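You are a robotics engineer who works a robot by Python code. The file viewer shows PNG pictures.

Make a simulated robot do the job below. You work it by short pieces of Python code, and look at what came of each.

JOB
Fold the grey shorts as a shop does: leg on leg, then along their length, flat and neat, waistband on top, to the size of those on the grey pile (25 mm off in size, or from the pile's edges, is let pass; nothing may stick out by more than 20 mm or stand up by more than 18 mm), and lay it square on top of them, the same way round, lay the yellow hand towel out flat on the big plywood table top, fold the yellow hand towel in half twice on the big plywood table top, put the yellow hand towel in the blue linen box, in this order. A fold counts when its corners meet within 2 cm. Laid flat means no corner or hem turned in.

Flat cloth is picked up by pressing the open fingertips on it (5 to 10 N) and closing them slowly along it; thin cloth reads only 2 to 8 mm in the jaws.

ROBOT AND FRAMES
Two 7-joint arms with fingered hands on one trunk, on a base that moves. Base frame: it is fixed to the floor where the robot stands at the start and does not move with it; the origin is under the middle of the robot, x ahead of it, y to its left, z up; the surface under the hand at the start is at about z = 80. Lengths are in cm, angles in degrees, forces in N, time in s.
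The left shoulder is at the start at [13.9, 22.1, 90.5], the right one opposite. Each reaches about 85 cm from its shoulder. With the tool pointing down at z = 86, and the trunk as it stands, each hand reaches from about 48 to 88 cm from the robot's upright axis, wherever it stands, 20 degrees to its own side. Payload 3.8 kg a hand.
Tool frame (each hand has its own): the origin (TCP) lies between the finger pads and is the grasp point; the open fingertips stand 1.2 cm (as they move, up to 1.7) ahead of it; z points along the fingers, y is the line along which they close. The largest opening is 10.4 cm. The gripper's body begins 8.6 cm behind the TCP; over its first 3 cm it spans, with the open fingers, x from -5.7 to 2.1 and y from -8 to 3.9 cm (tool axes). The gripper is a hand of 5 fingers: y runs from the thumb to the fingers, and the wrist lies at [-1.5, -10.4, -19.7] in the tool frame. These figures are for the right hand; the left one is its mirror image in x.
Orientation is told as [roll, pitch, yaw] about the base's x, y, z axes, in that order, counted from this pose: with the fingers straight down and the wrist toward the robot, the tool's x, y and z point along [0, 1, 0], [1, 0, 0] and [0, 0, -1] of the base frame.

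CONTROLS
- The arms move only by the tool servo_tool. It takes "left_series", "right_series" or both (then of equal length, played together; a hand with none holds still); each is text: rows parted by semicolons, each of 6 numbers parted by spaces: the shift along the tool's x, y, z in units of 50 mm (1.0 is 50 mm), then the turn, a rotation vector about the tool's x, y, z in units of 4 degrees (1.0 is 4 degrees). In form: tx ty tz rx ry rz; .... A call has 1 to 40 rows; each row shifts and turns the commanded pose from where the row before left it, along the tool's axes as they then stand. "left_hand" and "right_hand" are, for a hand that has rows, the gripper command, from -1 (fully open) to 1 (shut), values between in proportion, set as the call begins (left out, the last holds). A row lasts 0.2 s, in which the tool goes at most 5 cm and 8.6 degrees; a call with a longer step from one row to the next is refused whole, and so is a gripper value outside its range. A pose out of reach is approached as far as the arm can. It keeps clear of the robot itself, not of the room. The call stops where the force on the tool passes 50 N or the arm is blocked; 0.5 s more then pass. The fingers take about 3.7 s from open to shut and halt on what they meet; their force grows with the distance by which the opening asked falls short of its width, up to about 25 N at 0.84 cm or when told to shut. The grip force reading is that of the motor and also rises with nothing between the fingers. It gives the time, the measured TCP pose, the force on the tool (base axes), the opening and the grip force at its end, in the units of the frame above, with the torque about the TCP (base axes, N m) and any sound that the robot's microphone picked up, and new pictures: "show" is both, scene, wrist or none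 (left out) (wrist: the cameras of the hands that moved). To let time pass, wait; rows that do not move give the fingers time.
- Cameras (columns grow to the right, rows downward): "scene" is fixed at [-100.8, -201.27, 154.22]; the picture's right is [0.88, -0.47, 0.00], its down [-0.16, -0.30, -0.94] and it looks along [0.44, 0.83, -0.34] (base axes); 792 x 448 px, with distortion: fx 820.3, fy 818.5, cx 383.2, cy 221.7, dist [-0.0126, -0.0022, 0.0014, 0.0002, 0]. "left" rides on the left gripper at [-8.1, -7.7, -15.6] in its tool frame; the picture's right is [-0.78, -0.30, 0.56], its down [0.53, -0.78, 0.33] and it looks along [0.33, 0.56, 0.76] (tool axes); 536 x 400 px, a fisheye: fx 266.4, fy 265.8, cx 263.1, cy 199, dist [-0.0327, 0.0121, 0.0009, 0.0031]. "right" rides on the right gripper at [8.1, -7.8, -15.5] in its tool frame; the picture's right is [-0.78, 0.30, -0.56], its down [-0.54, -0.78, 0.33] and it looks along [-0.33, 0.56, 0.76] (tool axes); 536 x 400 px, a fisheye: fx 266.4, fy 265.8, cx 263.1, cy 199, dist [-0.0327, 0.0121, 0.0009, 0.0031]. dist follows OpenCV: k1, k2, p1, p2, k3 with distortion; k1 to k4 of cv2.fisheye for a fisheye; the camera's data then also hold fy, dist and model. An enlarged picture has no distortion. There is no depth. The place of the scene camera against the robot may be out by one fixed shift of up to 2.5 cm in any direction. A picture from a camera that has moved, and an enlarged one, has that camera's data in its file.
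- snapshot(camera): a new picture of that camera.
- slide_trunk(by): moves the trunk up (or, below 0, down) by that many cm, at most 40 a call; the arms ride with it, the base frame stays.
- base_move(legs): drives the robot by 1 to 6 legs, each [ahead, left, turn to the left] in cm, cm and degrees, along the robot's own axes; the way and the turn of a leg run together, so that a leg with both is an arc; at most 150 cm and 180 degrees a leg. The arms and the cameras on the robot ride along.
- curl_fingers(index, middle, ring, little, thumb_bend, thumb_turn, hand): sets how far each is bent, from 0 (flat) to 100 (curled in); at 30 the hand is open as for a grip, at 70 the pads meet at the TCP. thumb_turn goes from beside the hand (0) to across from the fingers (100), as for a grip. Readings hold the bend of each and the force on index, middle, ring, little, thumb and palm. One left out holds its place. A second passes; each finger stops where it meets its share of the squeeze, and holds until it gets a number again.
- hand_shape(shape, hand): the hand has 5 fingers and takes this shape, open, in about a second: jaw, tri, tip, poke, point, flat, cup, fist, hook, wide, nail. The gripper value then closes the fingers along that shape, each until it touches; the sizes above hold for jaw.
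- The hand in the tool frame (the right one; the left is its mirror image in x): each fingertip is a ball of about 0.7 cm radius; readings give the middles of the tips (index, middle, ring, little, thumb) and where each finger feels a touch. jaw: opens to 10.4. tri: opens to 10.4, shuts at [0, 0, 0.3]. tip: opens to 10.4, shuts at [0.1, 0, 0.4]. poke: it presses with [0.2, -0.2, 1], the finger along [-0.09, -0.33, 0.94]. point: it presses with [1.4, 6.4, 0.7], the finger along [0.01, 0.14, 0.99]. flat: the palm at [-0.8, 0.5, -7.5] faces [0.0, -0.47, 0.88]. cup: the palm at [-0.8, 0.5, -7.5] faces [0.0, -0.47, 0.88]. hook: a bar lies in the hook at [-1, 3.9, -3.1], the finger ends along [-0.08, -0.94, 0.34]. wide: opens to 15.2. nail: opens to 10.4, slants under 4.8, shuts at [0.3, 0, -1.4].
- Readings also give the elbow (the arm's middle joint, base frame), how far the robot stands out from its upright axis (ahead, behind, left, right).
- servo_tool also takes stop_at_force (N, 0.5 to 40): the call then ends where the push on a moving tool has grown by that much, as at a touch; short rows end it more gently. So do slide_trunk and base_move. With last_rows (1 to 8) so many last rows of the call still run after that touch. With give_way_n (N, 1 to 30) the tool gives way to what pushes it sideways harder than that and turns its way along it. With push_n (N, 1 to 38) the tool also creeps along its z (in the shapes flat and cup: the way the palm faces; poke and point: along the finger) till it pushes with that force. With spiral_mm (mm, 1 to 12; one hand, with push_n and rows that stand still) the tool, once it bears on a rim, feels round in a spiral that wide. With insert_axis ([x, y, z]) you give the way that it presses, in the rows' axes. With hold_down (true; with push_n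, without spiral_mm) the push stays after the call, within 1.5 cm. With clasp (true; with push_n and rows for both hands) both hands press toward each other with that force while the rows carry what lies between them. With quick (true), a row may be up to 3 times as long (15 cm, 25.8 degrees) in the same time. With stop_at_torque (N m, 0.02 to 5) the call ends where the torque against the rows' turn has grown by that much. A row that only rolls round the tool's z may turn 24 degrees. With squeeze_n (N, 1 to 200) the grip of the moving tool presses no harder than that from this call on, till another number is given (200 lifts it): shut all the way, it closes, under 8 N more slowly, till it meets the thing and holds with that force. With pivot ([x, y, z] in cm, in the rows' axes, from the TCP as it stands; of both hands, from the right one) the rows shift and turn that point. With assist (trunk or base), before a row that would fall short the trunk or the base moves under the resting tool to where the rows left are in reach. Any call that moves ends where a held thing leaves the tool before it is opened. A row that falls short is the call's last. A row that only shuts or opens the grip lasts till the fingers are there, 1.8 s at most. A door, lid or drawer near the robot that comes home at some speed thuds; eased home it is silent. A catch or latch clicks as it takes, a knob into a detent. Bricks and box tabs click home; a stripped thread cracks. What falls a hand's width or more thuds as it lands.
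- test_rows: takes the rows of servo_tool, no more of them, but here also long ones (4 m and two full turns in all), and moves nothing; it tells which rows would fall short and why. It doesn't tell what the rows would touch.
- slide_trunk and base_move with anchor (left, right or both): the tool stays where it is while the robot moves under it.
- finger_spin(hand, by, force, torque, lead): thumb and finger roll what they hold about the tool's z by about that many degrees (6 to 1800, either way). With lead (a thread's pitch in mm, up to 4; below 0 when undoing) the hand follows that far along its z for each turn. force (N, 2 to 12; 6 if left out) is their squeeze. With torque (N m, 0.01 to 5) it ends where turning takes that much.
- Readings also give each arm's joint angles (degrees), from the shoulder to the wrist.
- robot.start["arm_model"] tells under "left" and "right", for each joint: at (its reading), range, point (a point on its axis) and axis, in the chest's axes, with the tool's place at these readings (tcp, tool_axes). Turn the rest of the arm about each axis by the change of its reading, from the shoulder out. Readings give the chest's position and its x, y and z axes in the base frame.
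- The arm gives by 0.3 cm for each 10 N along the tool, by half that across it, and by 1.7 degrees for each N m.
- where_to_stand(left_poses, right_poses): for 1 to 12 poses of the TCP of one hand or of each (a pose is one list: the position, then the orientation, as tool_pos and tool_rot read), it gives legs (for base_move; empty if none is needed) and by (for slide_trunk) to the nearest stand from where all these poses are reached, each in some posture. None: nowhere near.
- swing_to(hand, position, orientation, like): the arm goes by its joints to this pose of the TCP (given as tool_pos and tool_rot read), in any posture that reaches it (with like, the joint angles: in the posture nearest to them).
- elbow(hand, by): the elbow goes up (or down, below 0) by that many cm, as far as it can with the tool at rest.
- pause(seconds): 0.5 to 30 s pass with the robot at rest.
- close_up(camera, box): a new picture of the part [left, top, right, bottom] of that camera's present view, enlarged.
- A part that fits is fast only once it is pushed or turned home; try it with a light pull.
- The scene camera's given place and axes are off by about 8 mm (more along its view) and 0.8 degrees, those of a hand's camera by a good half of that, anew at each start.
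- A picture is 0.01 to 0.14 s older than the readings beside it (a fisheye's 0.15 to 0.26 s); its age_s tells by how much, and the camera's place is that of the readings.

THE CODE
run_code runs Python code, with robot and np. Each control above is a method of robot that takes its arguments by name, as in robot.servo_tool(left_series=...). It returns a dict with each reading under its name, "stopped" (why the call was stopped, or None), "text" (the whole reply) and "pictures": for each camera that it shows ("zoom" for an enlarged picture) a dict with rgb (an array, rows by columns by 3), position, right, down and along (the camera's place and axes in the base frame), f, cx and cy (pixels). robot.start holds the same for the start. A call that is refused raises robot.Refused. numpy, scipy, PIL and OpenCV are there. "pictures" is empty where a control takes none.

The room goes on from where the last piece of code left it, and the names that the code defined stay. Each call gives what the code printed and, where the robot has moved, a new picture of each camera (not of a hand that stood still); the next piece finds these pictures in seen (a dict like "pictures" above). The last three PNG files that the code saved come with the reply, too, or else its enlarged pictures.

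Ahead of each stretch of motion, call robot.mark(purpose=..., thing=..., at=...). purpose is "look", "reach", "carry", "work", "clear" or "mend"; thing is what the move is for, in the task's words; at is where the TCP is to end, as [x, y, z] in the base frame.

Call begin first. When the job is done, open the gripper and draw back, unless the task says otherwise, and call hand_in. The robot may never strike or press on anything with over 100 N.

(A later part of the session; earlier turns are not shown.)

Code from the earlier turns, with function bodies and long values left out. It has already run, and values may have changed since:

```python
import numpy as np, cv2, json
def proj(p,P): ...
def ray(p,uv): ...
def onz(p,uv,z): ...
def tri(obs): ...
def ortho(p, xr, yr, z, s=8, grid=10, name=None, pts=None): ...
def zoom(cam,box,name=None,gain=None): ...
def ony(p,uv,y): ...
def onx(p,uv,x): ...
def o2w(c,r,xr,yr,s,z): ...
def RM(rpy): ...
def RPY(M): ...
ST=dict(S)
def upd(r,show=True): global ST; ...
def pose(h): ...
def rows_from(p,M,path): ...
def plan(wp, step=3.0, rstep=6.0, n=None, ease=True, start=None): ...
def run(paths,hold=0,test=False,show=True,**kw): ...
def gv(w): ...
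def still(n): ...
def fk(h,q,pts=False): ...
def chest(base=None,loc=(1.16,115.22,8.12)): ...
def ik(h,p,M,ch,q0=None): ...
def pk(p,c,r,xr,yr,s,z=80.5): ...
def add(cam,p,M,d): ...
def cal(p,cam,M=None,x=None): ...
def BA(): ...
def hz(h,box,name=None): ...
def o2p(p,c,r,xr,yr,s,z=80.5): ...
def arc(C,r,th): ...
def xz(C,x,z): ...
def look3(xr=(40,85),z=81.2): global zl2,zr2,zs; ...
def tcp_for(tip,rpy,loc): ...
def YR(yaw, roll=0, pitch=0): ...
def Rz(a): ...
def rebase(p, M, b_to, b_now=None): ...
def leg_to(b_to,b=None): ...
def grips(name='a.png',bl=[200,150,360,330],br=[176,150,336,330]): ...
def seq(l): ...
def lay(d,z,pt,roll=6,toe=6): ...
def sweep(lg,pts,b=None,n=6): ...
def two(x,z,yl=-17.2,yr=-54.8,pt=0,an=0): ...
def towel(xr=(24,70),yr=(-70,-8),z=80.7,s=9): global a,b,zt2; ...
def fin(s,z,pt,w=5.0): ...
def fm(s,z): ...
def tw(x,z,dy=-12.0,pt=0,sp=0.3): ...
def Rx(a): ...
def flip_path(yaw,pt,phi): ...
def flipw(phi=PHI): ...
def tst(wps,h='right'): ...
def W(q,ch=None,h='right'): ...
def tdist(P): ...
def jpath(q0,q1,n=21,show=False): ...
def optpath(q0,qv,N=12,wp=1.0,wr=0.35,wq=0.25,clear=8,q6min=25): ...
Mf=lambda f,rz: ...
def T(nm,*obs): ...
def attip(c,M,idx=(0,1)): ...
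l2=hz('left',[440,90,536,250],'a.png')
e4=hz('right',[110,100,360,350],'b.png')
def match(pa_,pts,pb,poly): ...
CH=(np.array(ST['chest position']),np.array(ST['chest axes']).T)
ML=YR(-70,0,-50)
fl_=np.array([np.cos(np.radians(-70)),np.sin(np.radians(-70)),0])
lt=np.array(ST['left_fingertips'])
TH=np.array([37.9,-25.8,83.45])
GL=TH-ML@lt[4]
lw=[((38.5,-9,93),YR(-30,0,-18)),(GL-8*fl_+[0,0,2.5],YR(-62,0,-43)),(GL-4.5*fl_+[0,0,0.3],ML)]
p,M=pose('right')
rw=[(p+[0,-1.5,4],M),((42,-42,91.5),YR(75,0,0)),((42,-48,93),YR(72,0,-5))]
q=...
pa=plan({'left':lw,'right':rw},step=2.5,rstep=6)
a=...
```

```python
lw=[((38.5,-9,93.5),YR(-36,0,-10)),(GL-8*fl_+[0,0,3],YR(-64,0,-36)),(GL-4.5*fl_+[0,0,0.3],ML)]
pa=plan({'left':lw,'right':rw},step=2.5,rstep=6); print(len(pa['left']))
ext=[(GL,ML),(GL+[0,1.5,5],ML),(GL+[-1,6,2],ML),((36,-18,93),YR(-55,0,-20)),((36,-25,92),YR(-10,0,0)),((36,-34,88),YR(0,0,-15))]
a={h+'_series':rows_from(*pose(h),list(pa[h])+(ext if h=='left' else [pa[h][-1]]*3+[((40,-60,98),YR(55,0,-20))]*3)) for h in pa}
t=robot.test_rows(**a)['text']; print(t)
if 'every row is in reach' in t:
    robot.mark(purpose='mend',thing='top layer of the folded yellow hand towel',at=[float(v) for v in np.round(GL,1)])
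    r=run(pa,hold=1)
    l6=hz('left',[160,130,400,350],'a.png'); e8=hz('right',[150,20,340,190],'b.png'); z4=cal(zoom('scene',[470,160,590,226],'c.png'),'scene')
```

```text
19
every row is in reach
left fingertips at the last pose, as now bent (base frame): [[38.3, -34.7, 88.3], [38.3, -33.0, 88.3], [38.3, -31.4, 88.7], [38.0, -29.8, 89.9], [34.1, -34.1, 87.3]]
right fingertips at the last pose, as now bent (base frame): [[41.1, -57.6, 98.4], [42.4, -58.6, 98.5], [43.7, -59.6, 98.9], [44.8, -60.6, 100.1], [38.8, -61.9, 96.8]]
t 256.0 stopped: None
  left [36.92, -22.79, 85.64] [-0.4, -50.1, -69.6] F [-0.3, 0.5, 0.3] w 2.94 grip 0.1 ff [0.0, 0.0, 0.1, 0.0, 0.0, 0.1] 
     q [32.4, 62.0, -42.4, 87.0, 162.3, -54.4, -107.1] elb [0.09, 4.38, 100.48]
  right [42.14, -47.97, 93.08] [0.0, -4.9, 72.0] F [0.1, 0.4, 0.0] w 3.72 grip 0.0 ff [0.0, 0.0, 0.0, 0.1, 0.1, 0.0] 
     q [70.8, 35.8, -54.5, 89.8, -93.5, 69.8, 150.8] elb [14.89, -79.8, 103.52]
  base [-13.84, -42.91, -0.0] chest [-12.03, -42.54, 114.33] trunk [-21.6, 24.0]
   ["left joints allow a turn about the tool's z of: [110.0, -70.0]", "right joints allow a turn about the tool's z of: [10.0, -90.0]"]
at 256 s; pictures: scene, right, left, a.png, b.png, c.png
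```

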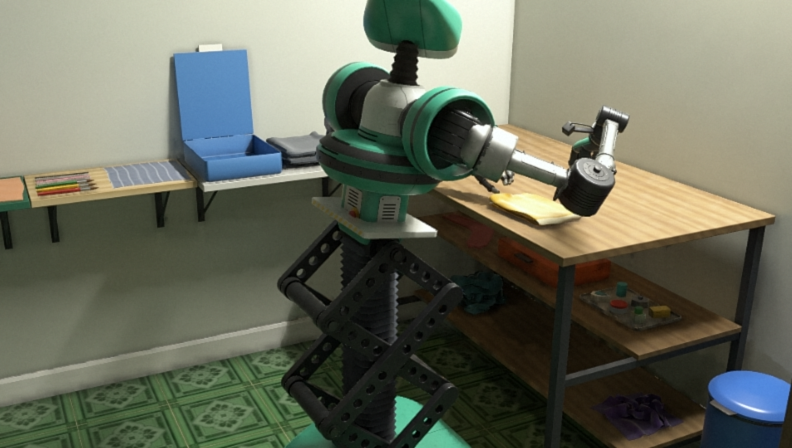

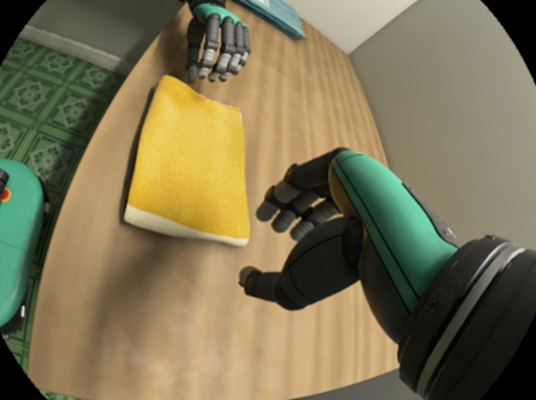

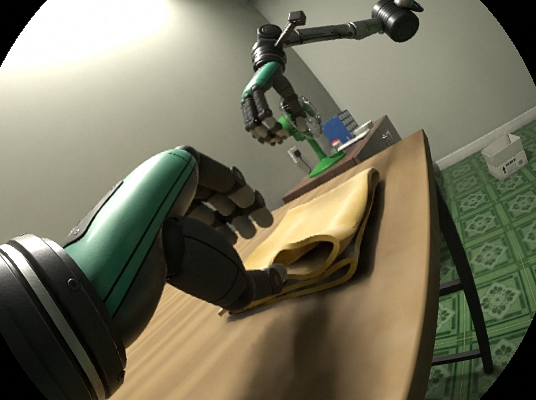

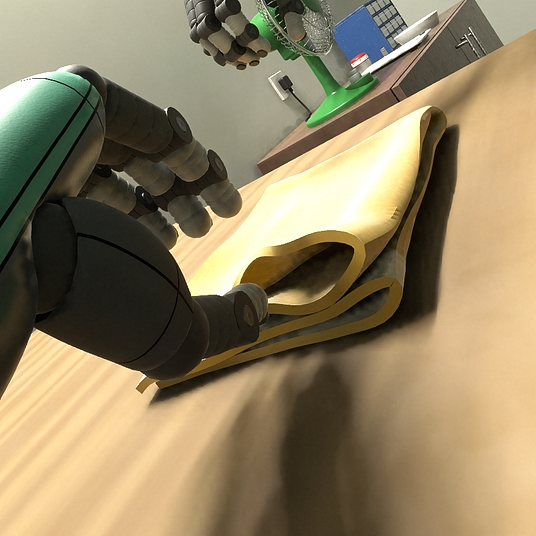

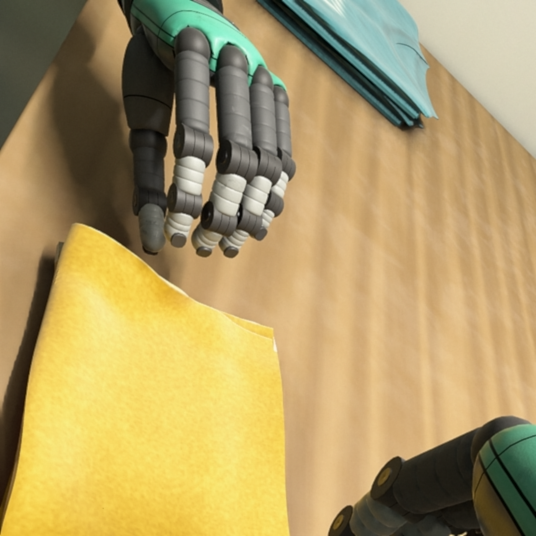

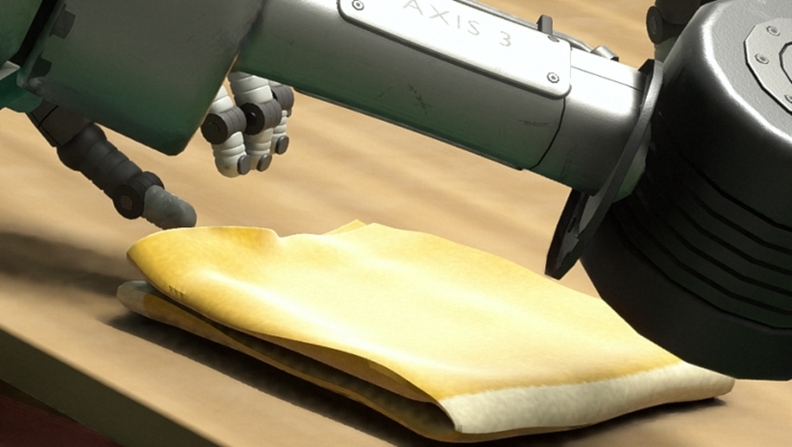

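```python
l7=hz('left',[240,210,370,330],'a.png')
for u in ((240,282),(250,266),(270,257),(300,250),(330,243),(350,248)): print('L4 underside',u,np.round(ony(l6,u,-24.6),1))
for u in ((270,305),(300,305),(325,296),(345,272)): print('L3 top',u,np.round(ony(l6,u,-23.1),1))
for u in ((240,360),(300,345),(370,325)): print('L1 bottom',u,np.round(ony(l6,u,-23.0),1))
p,M=pose('left'); th=p+M@np.array(ST['left_fingertips'][4]); print(th,proj(l6,th[None]),proj(z4,th[None]),proj(e8,th[None]))
print(proj(l7,np.array([TH,TH+[0,1.2,0],th])))
```

```text
L4 underside (240, 282) [ 39.  -24.6  83.3]
L4 underside (250, 266) [ 37.9 -24.6  83.9]
L4 underside (270, 257) [ 36.7 -24.6  83.9]
L4 underside (300, 250) [ 35.2 -24.6  83.7]
L4 underside (330, 243) [ 33.8 -24.6  83.6]
L4 underside (350, 248) [ 33.2 -24.6  83.1]
L3 top (270, 305) [ 36.8 -23.1  82.6]
L3 top (300, 305) [ 35.5 -23.1  82.3]
L3 top (325, 296) [ 34.3 -23.1  82.4]
L3 top (345, 272) [ 33.  -23.1  83. ]
L1 bottom (240, 360) [ 40.2 -23.   80.6]
L1 bottom (300, 345) [ 36.6 -23.   80.7]
L1 bottom (370, 325) [ 33.3 -23.   80.9]
[ 36.49 -21.64  83.78] [[242.13 303.66]] [[183.03 217.68]] [[152.53 241.62]]
[[178.3  159.09]
 [155.26 190.08]
 [128.35 249.95]]
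at 256 s; pictures: a.png
```

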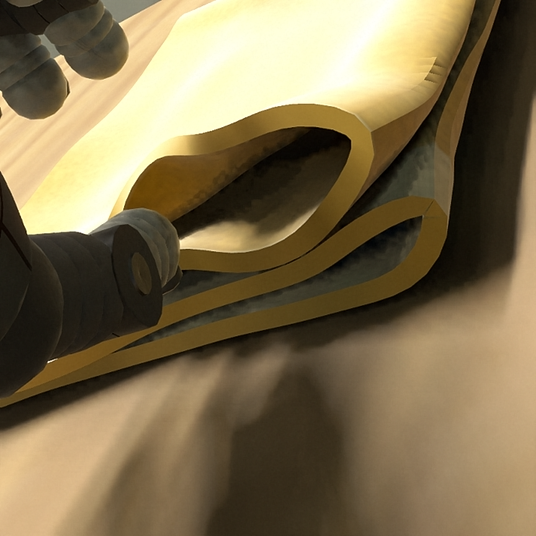

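```python
TH=np.array([37.6,-25.7,83.25]); GL=TH-ML@lt[4]; print(GL)
pa=plan({'left':[(GL-2.6*fl_+[0,0,0.08],ML),(GL,ML)]},step=0.9)
r=run(pa,hold=1)
l7=hz('left',[200,170,370,340],'a.png'); e9=hz('right',[150,20,340,190],'b.png'); z5=cal(zoom('scene',[470,160,590,226],'c.png'),'scene')
```

```text
[ 38.02 -26.85  85.1 ]
t 258.5 stopped: None
  left [38.01, -26.81, 85.13] [0.1, -49.7, -70.0] F [-0.4, 0.3, 0.2] w 2.94 grip 0.1 ff [0.0, 0.0, 0.0, 0.0, 0.0, 0.0] 
     q [28.5, 53.0, -33.8, 88.1, 148.3, -51.7, -98.9] elb [0.6, 1.9, 96.7]
  right [42.12, -47.95, 93.01] [0.1, -4.8, 72.0] F [0.0, 0.1, -0.2] w 3.72 grip 0.0 ff [0.0, 0.1, 0.1, 0.0, 0.0, 0.1] 
     q [70.9, 35.7, -54.6, 89.8, -93.5, 69.9, 150.9] elb [14.89, -79.8, 103.52]
  base [-13.84, -42.91, -0.0] chest [-12.01, -42.56, 114.26] trunk [-21.6, 24.0]
   ["left joints allow a turn about the tool's z of: [120.0, -70.0]"]
at 259 s; pictures: scene, left, a.png, b.png, c.png
```

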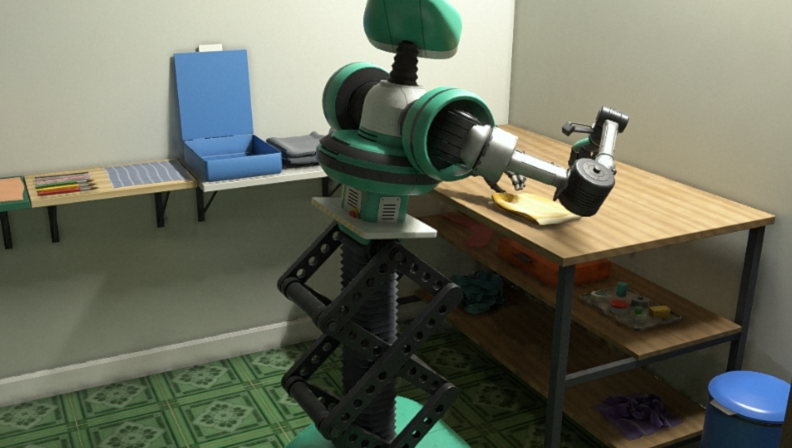

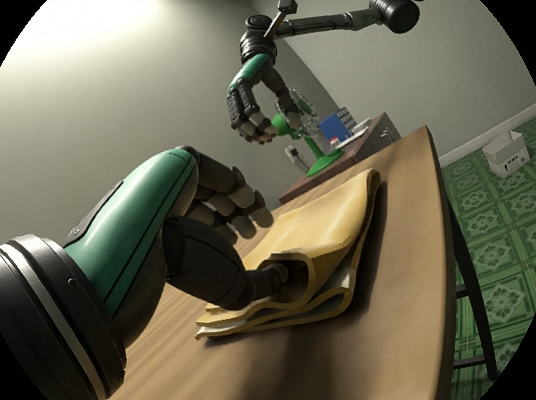

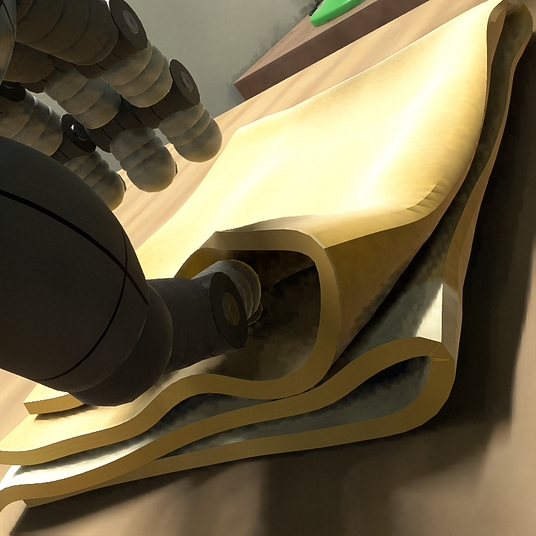

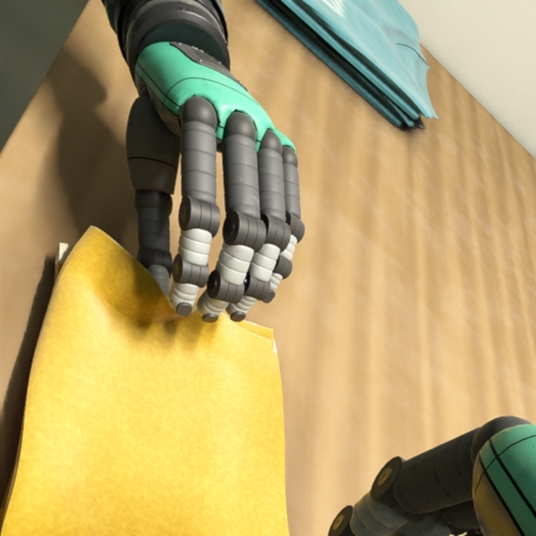

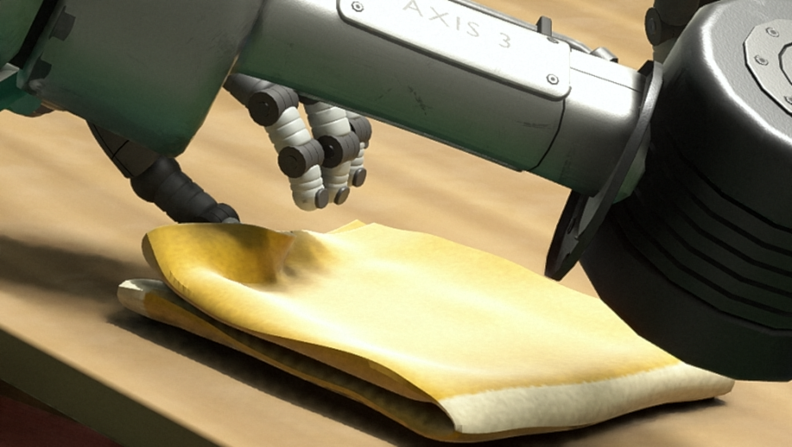

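```python
l8=hz('left',[245,230,325,310],'a.png'); e10=hz('right',[185,95,235,145],'b.png'); z6=cal(zoom('scene',[492,184,528,205],'c.png'),'scene')
p,M=pose('left'); th=p+M@np.array(ST['left_fingertips'][4]); print(th,proj(l8,th[None]),proj(z6,th[None]),proj(e10,th[None]))
match(l7,[(218,233),(245,231),(275,230),(305,233),(330,265)],z5,[(143,240),(160,227),(200,223),(250,225),(275,231),(295,231),(325,236)])
```

```text
[ 37.59 -25.65  83.28] [[192.47 276.32]] [[384.06 261.84]] [[126.94  98.64]]
(218, 233) [ 36.9 -26.   84.6] 0.01 [253. 226.]
(245, 231) [ 35.4 -25.2  84.7] 0.01 [214. 224.]
(275, 230) [ 34.3 -24.7  84.6] 0.01 [185. 224.]
(305, 233) [ 33.4 -24.3  84.6] 0.01 [161. 227.]
(330, 265) [ 32.9 -23.8  84. ] 0.01 [146. 238.]
at 259 s; pictures: a.png, b.png, c.png
```

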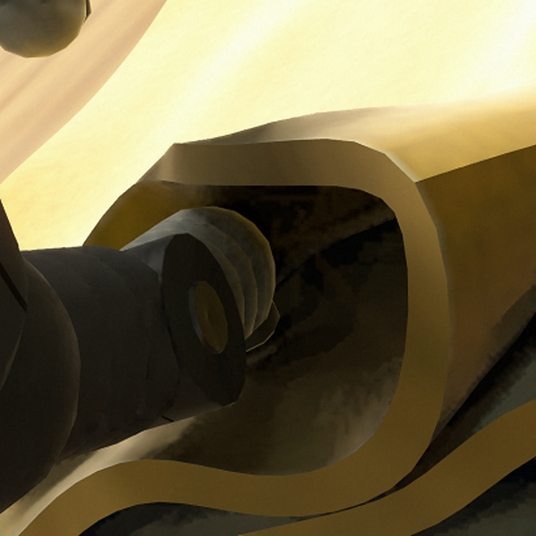

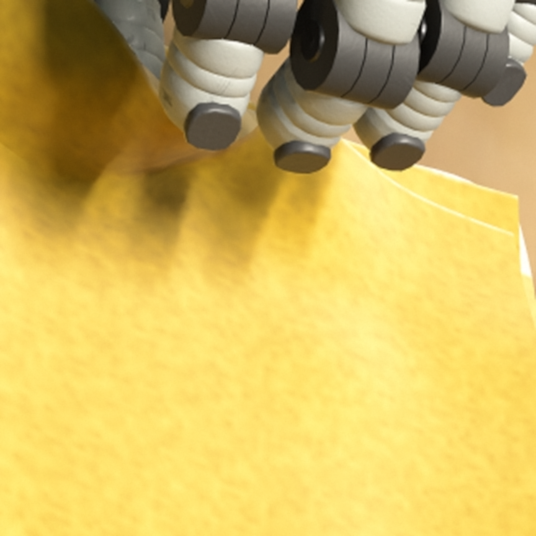

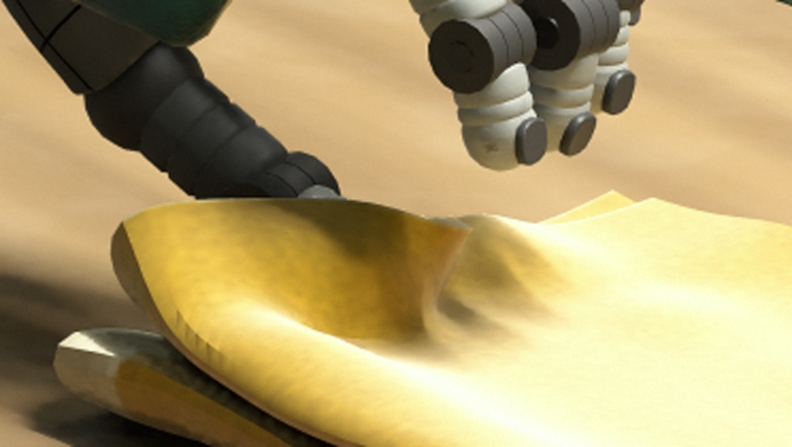

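```python
ML2=YR(-70,0,-28); TH=np.array([37.6,-25.75,83.12])
P1=TH-ML2@lt[4]
pa=plan({'left':[(P1,ML2)]},step=1.0,rstep=5)
r=run(pa)
P2=P1-1.15*ML2[:,1]
pa=plan({'left':[(P2,ML2)]},n=5,ease=False)
r=run(pa,hold=3,left_hand=1); print(ST['left_fingertips'])
l7=hz('left',[200,170,370,340],'a.png'); e9=hz('right',[150,20,340,190],'b.png'); z5=cal(zoom('scene',[470,160,590,226],'c.png'),'scene')
```

```text
t 260.0 stopped: None
  left [38.28, -27.48, 84.39] [-0.1, -28.2, -69.9] F [-0.3, -0.2, 0.3] w 2.94 grip 0.2 ff [0.1, 0.0, 0.0, 0.0, 0.0, 0.1] 
     q [42.9, 58.3, -46.4, 95.7, 122.5, -45.4, -70.3] elb [3.19, 3.3, 100.69]
  right [42.13, -47.94, 93.01] [0.1, -4.8, 72.0] F [0.1, 0.3, -0.1] w 3.72 grip 0.1 ff [0.0, 0.0, 0.0, 0.0, 0.0, 0.0] 
     q [70.8, 35.7, -54.6, 89.6, -93.6, 69.7, 150.8] elb [14.91, -79.71, 103.6]
  base [-13.84, -42.92, -0.0] chest [-12.03, -42.54, 114.38] trunk [-21.6, 24.0]
   ["left joints allow a turn about the tool's z of: [130.0, -20.0]"]
t 262.1 stopped: None
  left [37.82, -26.58, 83.87] [-0.1, -28.3, -69.9] F [-0.3, 0.3, 0.6] w 0.0 grip 24.8 ff [0.1, 0.1, 0.0, 0.0, 0.1, 0.0] 
     q [41.0, 59.2, -45.3, 95.6, 124.0, -45.8, -72.4] elb [2.6, 3.61, 100.79]
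  right [42.12, -47.94, 93.01] [0.1, -4.8, 72.0] F [0.1, 0.2, -0.2] w 3.72 grip 0.0 ff [0.0, 0.0, 0.0, 0.0, 0.2, 0.0] 
     q [70.8, 35.7, -54.6, 89.6, -93.6, 69.7, 150.8] elb [14.91, -79.71, 103.6]
  base [-13.84, -42.92, -0.0] chest [-12.04, -42.53, 114.38] trunk [-21.6, 24.0]
   ["left joints allow a turn about the tool's z of: [130.0, -30.0]"]
[[-0.59, 0.46, 0.47], [1.0, 0.22, 0.54], [2.7, 0.04, 0.17], [4.24, 0.24, -1.24], [-0.1, -0.79, 0.46]]
at 262 s; pictures: scene, left, a.png, b.png, c.png
```

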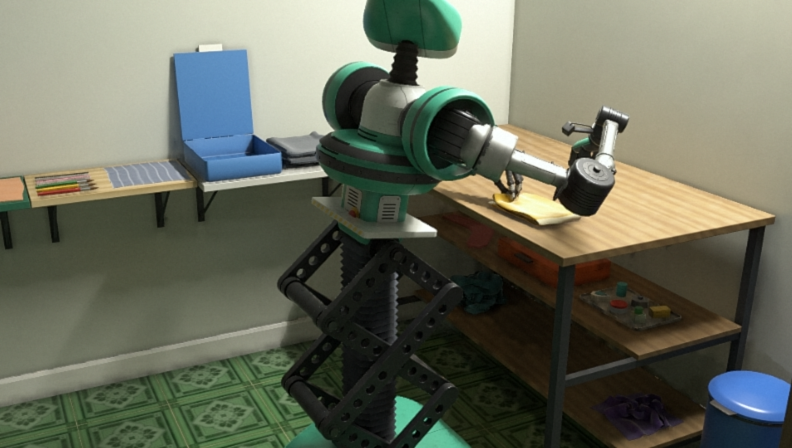

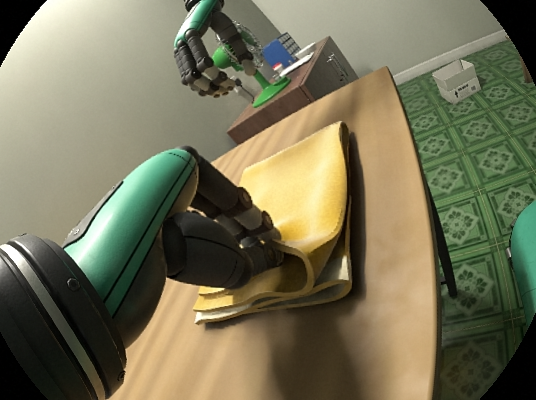

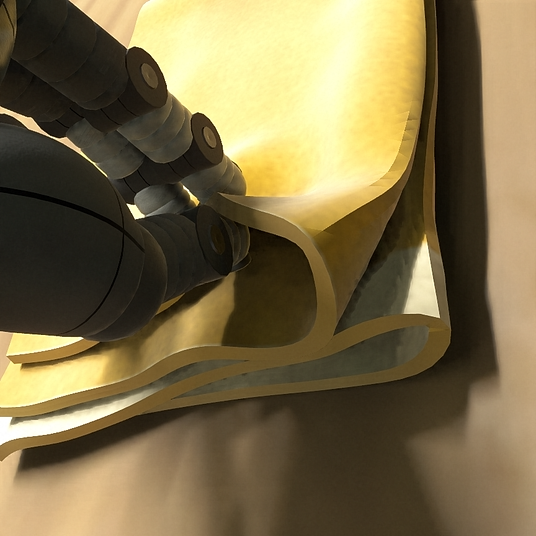

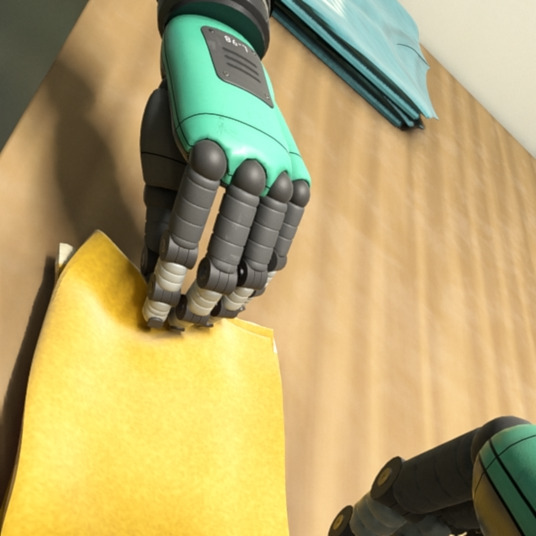

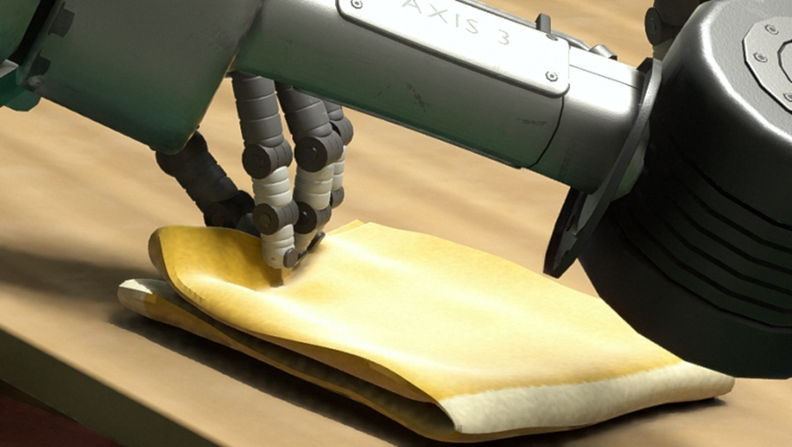

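```python
ML3=YR(-70,0,-48)
pa=plan({'left':[((37.9,-25.8,85.4),YR(-70,0,-38)),((38.1,-24.0,86.6),ML3)]},step=0.7,rstep=4)
r=run(pa,hold=1)
l7=hz('left',[180,170,390,380],'a.png'); e11=hz('right',[150,20,340,190],'b.png'); z7=cal(zoom('scene',[470,160,590,226],'c.png'),'scene')
```

```text
t 264.4 stopped: None
  left [38.1, -24.01, 86.61] [0.2, -47.7, -70.1] F [-0.3, -0.2, -0.1] w 0.0 grip 24.7 ff [0.0, 0.1, 0.0, 0.0, 0.1, 0.0] 
     q [26.3, 53.7, -27.1, 88.0, 143.2, -55.6, -93.5] elb [-0.0, 2.3, 97.08]
  right [42.12, -47.95, 93.01] [0.1, -4.8, 72.0] F [0.1, 0.2, 0.0] w 3.72 grip 0.0 ff [0.0, 0.0, 0.0, 0.0, 0.1, 0.0] 
     q [70.8, 35.7, -54.6, 89.6, -93.6, 69.7, 150.8] elb [14.91, -79.71, 103.6]
  base [-13.84, -42.92, -0.0] chest [-12.04, -42.54, 114.38] trunk [-21.6, 24.0]
   ["left joints allow a turn about the tool's z of: [110.0, -60.0]"]
at 264 s; pictures: scene, left, a.png, b.png, c.png
```

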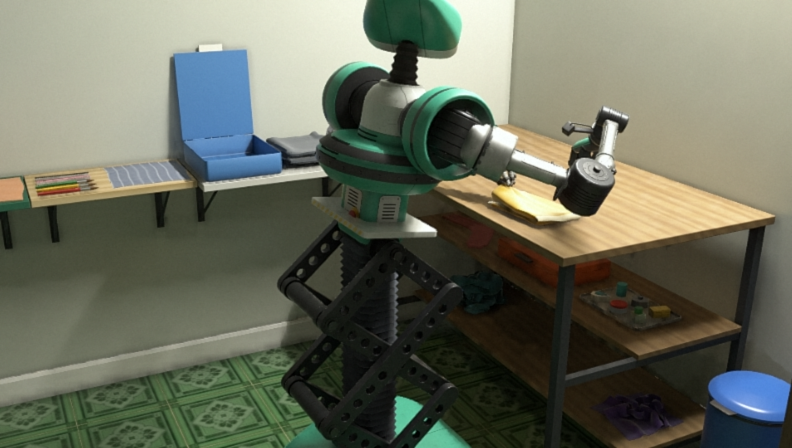

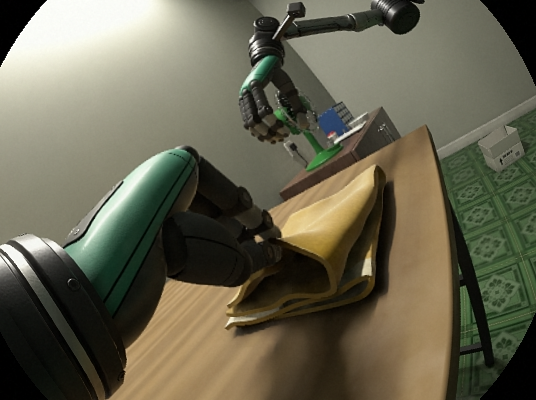

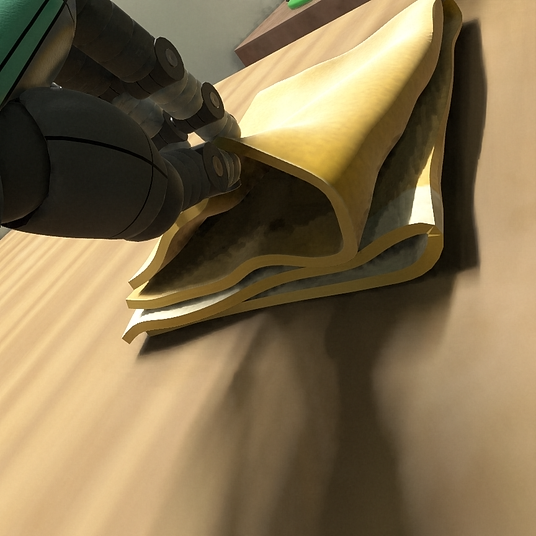

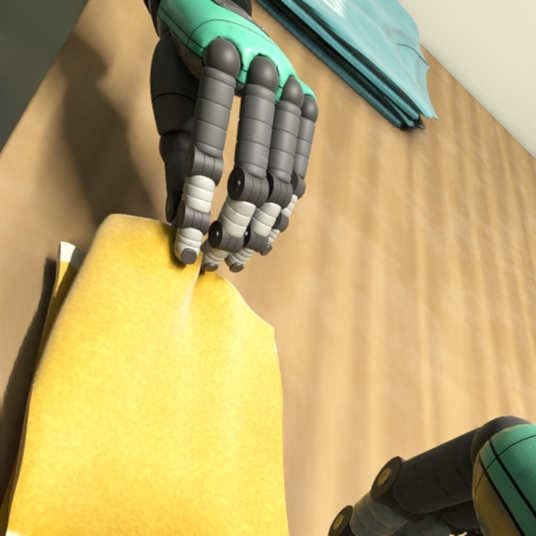

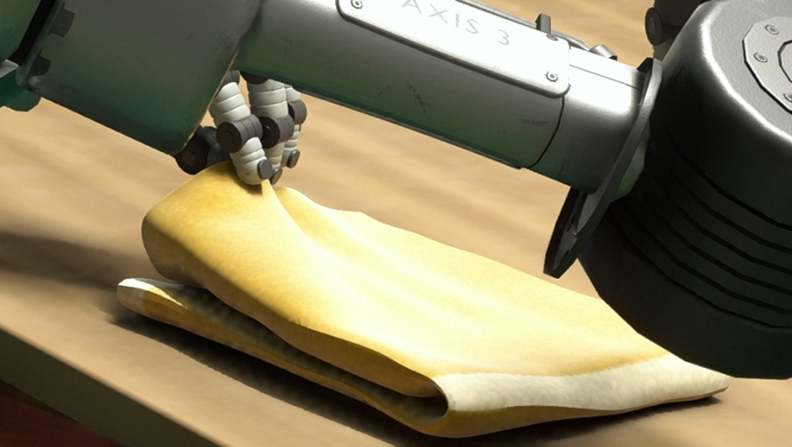

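```python
l8=hz('left',[215,280,275,340],'a.png'); e12=hz('right',[225,100,265,140],'b.png'); z8=cal(zoom('scene',[505,182,545,205],'c.png'),'scene')
c=T('L4',(l7,(130,281)),(z7,(360,211)))
for nm,u,z in (('L4',(130,281),83.3),('L3',(126,299),82.5),('L2',(122,338),81.7),('L1',(147,335),80.6)): print(nm,np.round(onz(l7,u,z),1),np.round(onx(l7,u,46),1))
```

```text
L4 [ 45.2 -22.8  83.1] [0.09, 0.09]
L4 [ 44.4 -22.4  83.3] [ 46.  -23.3  82.7]
L3 [ 45.5 -22.3  82.5] [ 46.  -22.6  82.3]
L2 [ 45.4 -21.   81.7] [ 46.  -21.4  81.4]
L1 [ 45.8 -22.2  80.6] [ 46.  -22.3  80.5]
at 264 s; pictures: a.png, b.png, c.png
```

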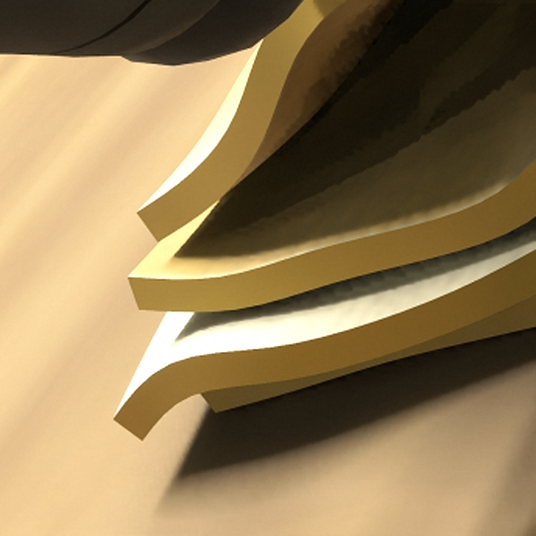

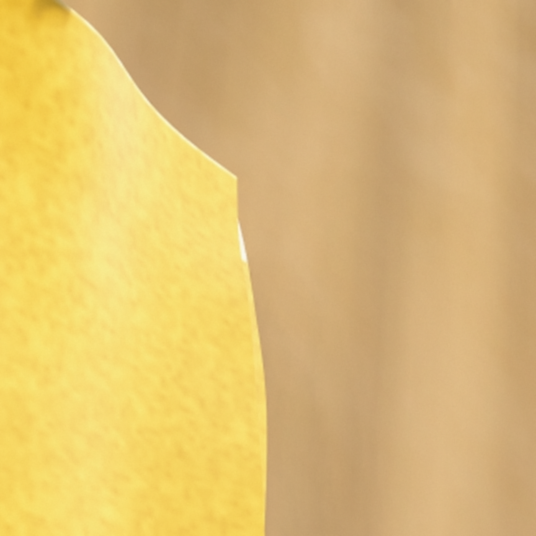

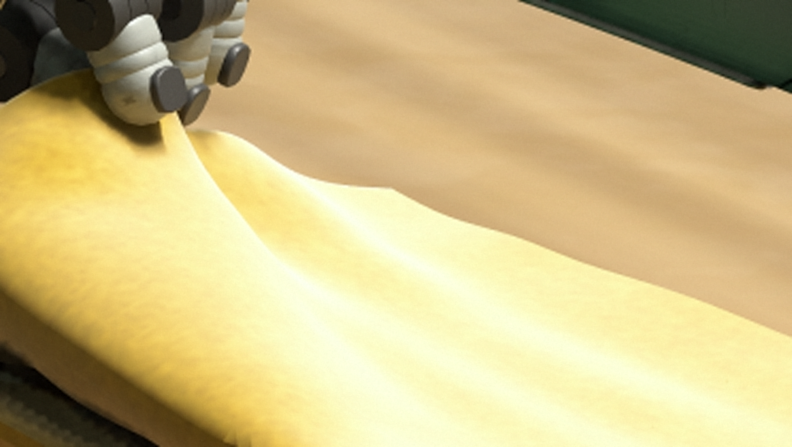

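```python
pa=plan({'left':[((38.25,-23.1,86.6),ML3),((38.3,-22.75,85.3),YR(-70,0,-50)),((38.3,-22.7,84.6),YR(-70,0,-50))]},step=0.5,rstep=4)
r=run(pa,hold=1)
l7=hz('left',[180,170,390,380],'a.png'); e11=hz('right',[150,20,340,190],'b.png'); z7=cal(zoom('scene',[470,160,590,226],'c.png'),'scene')
```

```text
t 266.2 stopped: None
  left [38.3, -22.72, 84.59] [0.0, -50.0, -70.2] F [-0.3, 0.0, 0.4] w 0.0 grip 25.1 ff [0.0, 0.1, 0.0, 0.2, 0.1, 0.0] 
     q [24.6, 49.0, -23.1, 81.7, 141.8, -61.6, -96.5] elb [-0.01, 0.79, 95.2]
  right [42.12, -47.95, 93.01] [0.1, -4.8, 72.0] F [-0.1, 0.3, 0.0] w 3.72 grip 0.0 ff [0.1, 0.0, 0.0, 0.0, 0.1, 0.0] 
     q [70.9, 35.7, -54.6, 89.7, -93.5, 69.8, 150.8] elb [14.89, -79.8, 103.49]
  base [-13.84, -42.91, -0.0] chest [-12.02, -42.54, 114.32] trunk [-21.6, 24.0]
   ["left joints allow a turn about the tool's z of: [110.0, -70.0]"]
at 266 s; pictures: scene, left, a.png, b.png, c.png
```

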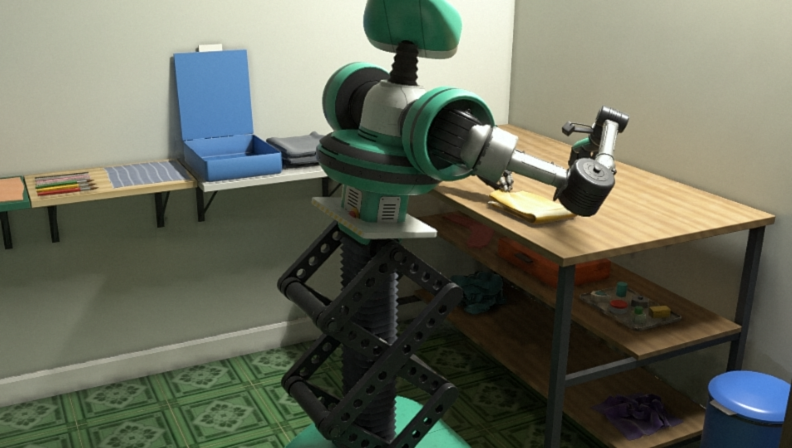

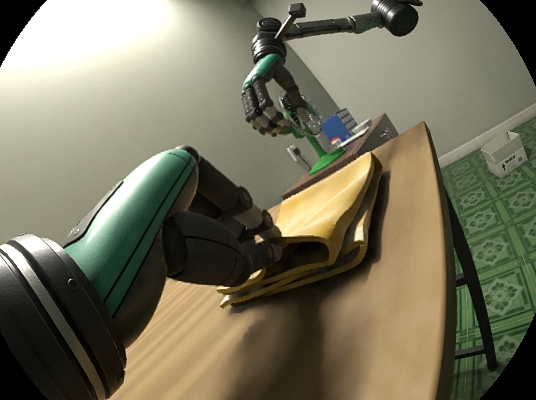

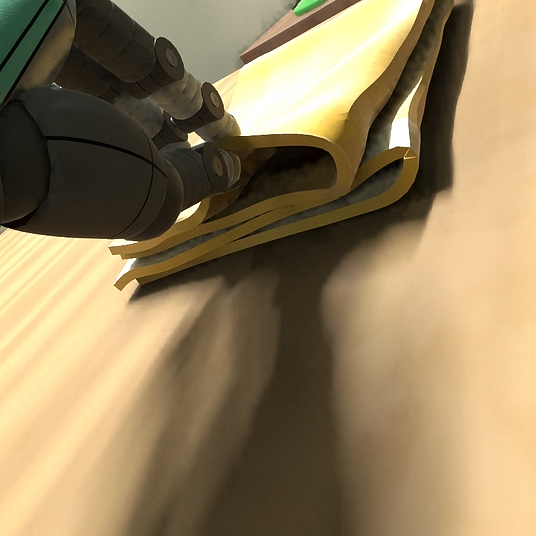

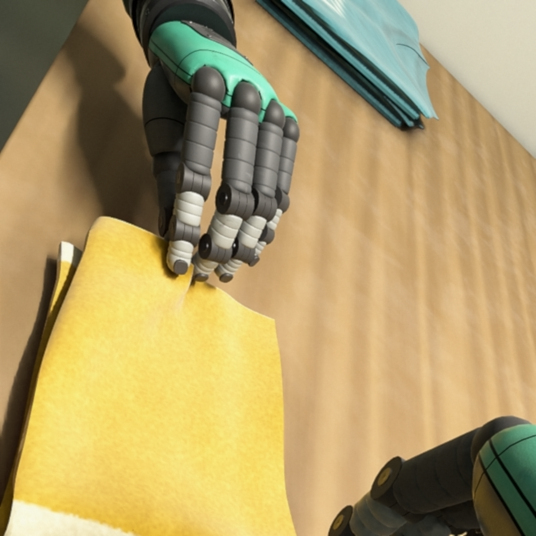

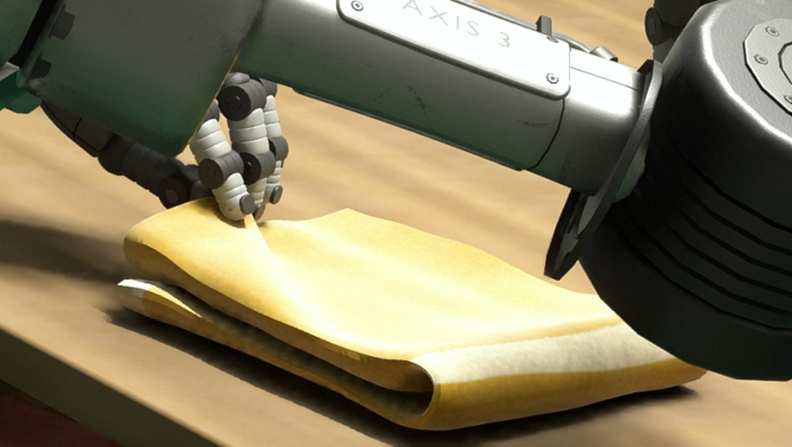

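```python
c=T('L4',(l7,(110,251)),(z7,(348,208)),(e11,(274,319)))
p,M=pose('left')
robot.mark(purpose='clear',thing='folded yellow hand towel',at=[36.3,-16.5,87.5])
pa=plan({'left':[(p+[0,0,0.3],M)]},n=3,ease=False)
pb=plan({'left':[(p-2.5*fl_+[0,0,0.6],M),(p-6.5*fl_+[0,0,3],YR(-66,0,-42))]},step=1.5,start={'left':(p+[0,0,0.3],M)})
r=run({'left':pa['left']+[pa['left'][-1]]*2+pb['left']},hold=1,left_hand=gv(2.6))
l7=hz('left',[200,170,370,340],'a.png'); e11=hz('right',[110,50,290,260],'b.png'); z7=cal(zoom('scene',[470,160,590,226],'c.png'),'scene')
```

```text
L4 [ 45.5 -21.7  82.8] [0.27, 0.12, 0.16]
t 269.8 stopped: None
  left [36.09, -16.57, 87.59] [0.2, -42.0, -66.0] F [-0.4, 0.2, 0.1] w 2.55 grip 0.0 ff [0.1, 0.0, 0.0, 0.0, 0.0, 0.0] 
     q [14.0, 60.7, -11.9, 91.7, 140.3, -58.3, -88.4] elb [-3.8, 4.71, 99.21]
  right [42.12, -47.94, 93.0] [0.1, -4.8, 72.0] F [-0.1, 0.3, 0.1] w 3.72 grip 0.0 ff [0.1, 0.0, 0.0, 0.0, 0.1, 0.1] 
     q [70.9, 35.7, -54.6, 89.7, -93.5, 69.8, 150.9] elb [14.89, -79.8, 103.49]
  base [-13.84, -42.92, -0.0] chest [-12.02, -42.54, 114.31] trunk [-21.6, 24.0]
   ["left joints allow a turn about the tool's z of: [120.0, -60.0]"]
at 270 s; pictures: scene, left, a.png, b.png, c.png
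```

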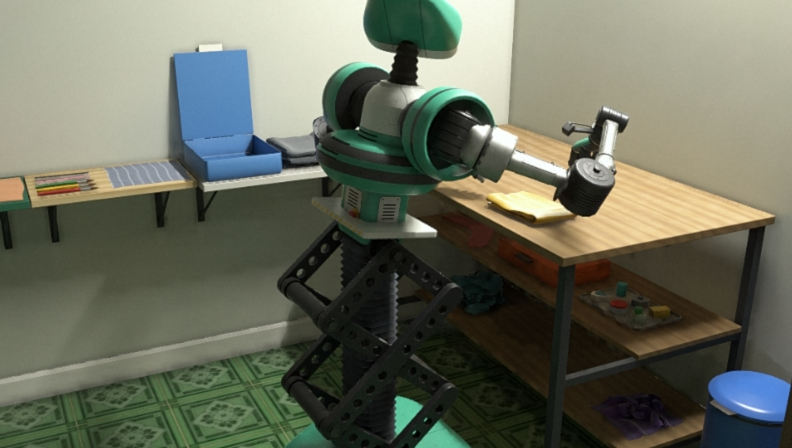

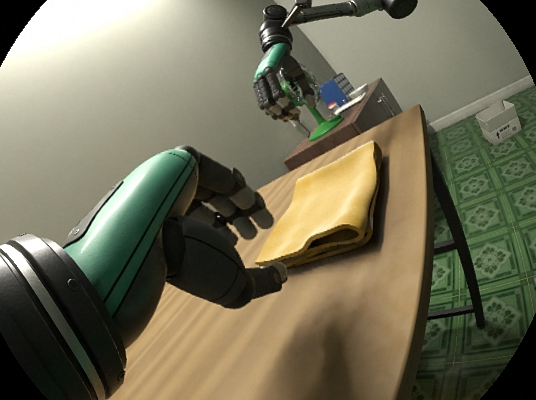

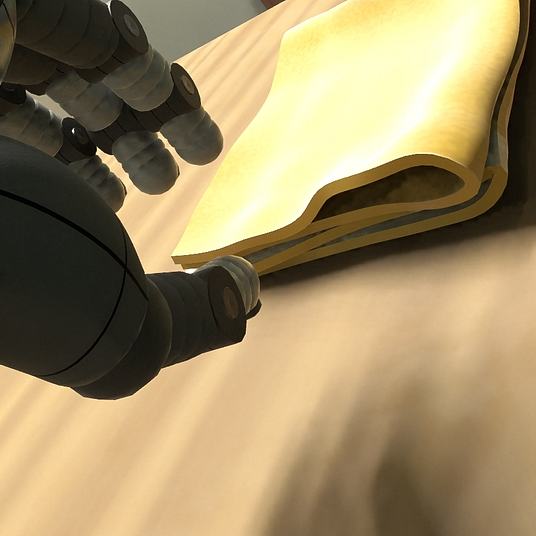

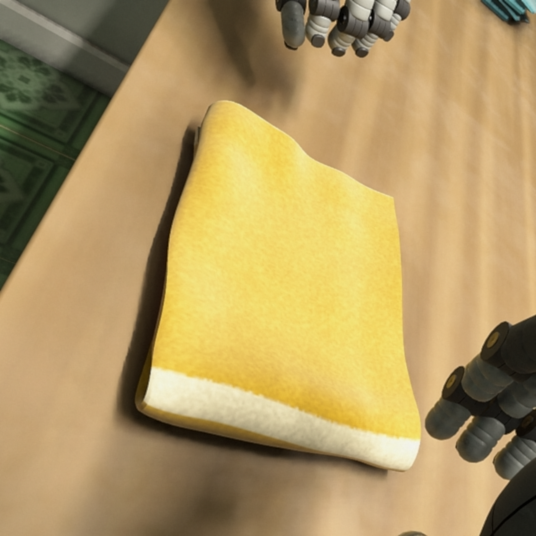

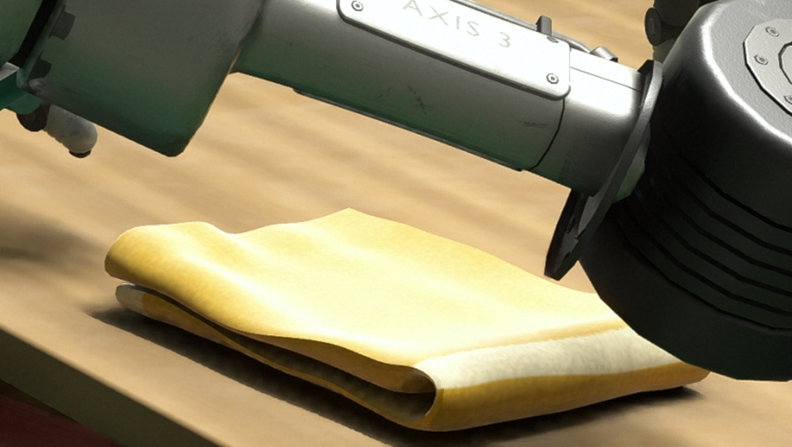

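```python
l8=hz('left',[240,235,300,295],'a.png'); l9=hz('left',[320,195,390,265],'b.png')
c=T('L4',(l7,(171,257)),(z7,(349,208)),(e11,(393,197)))
c=T('top near',(l7,(478,182)),(z7,(105,264)))
c=T('low near',(l7,(506,172)),(z7,(115,291)))
ortho(e11,(26,52),(-50,-16),82.3,20,name='c.png',grid=5)
```

```text
L4 [ 45.5 -21.8  83. ] [0.08, 0.0, 0.08]
top near [ 32.1 -22.1  82.4] [0.01, 0.01]
low near [ 31.8 -23.4  81.7] [0.04, 0.04]
at 270 s; pictures: a.png, b.png, c.png
```

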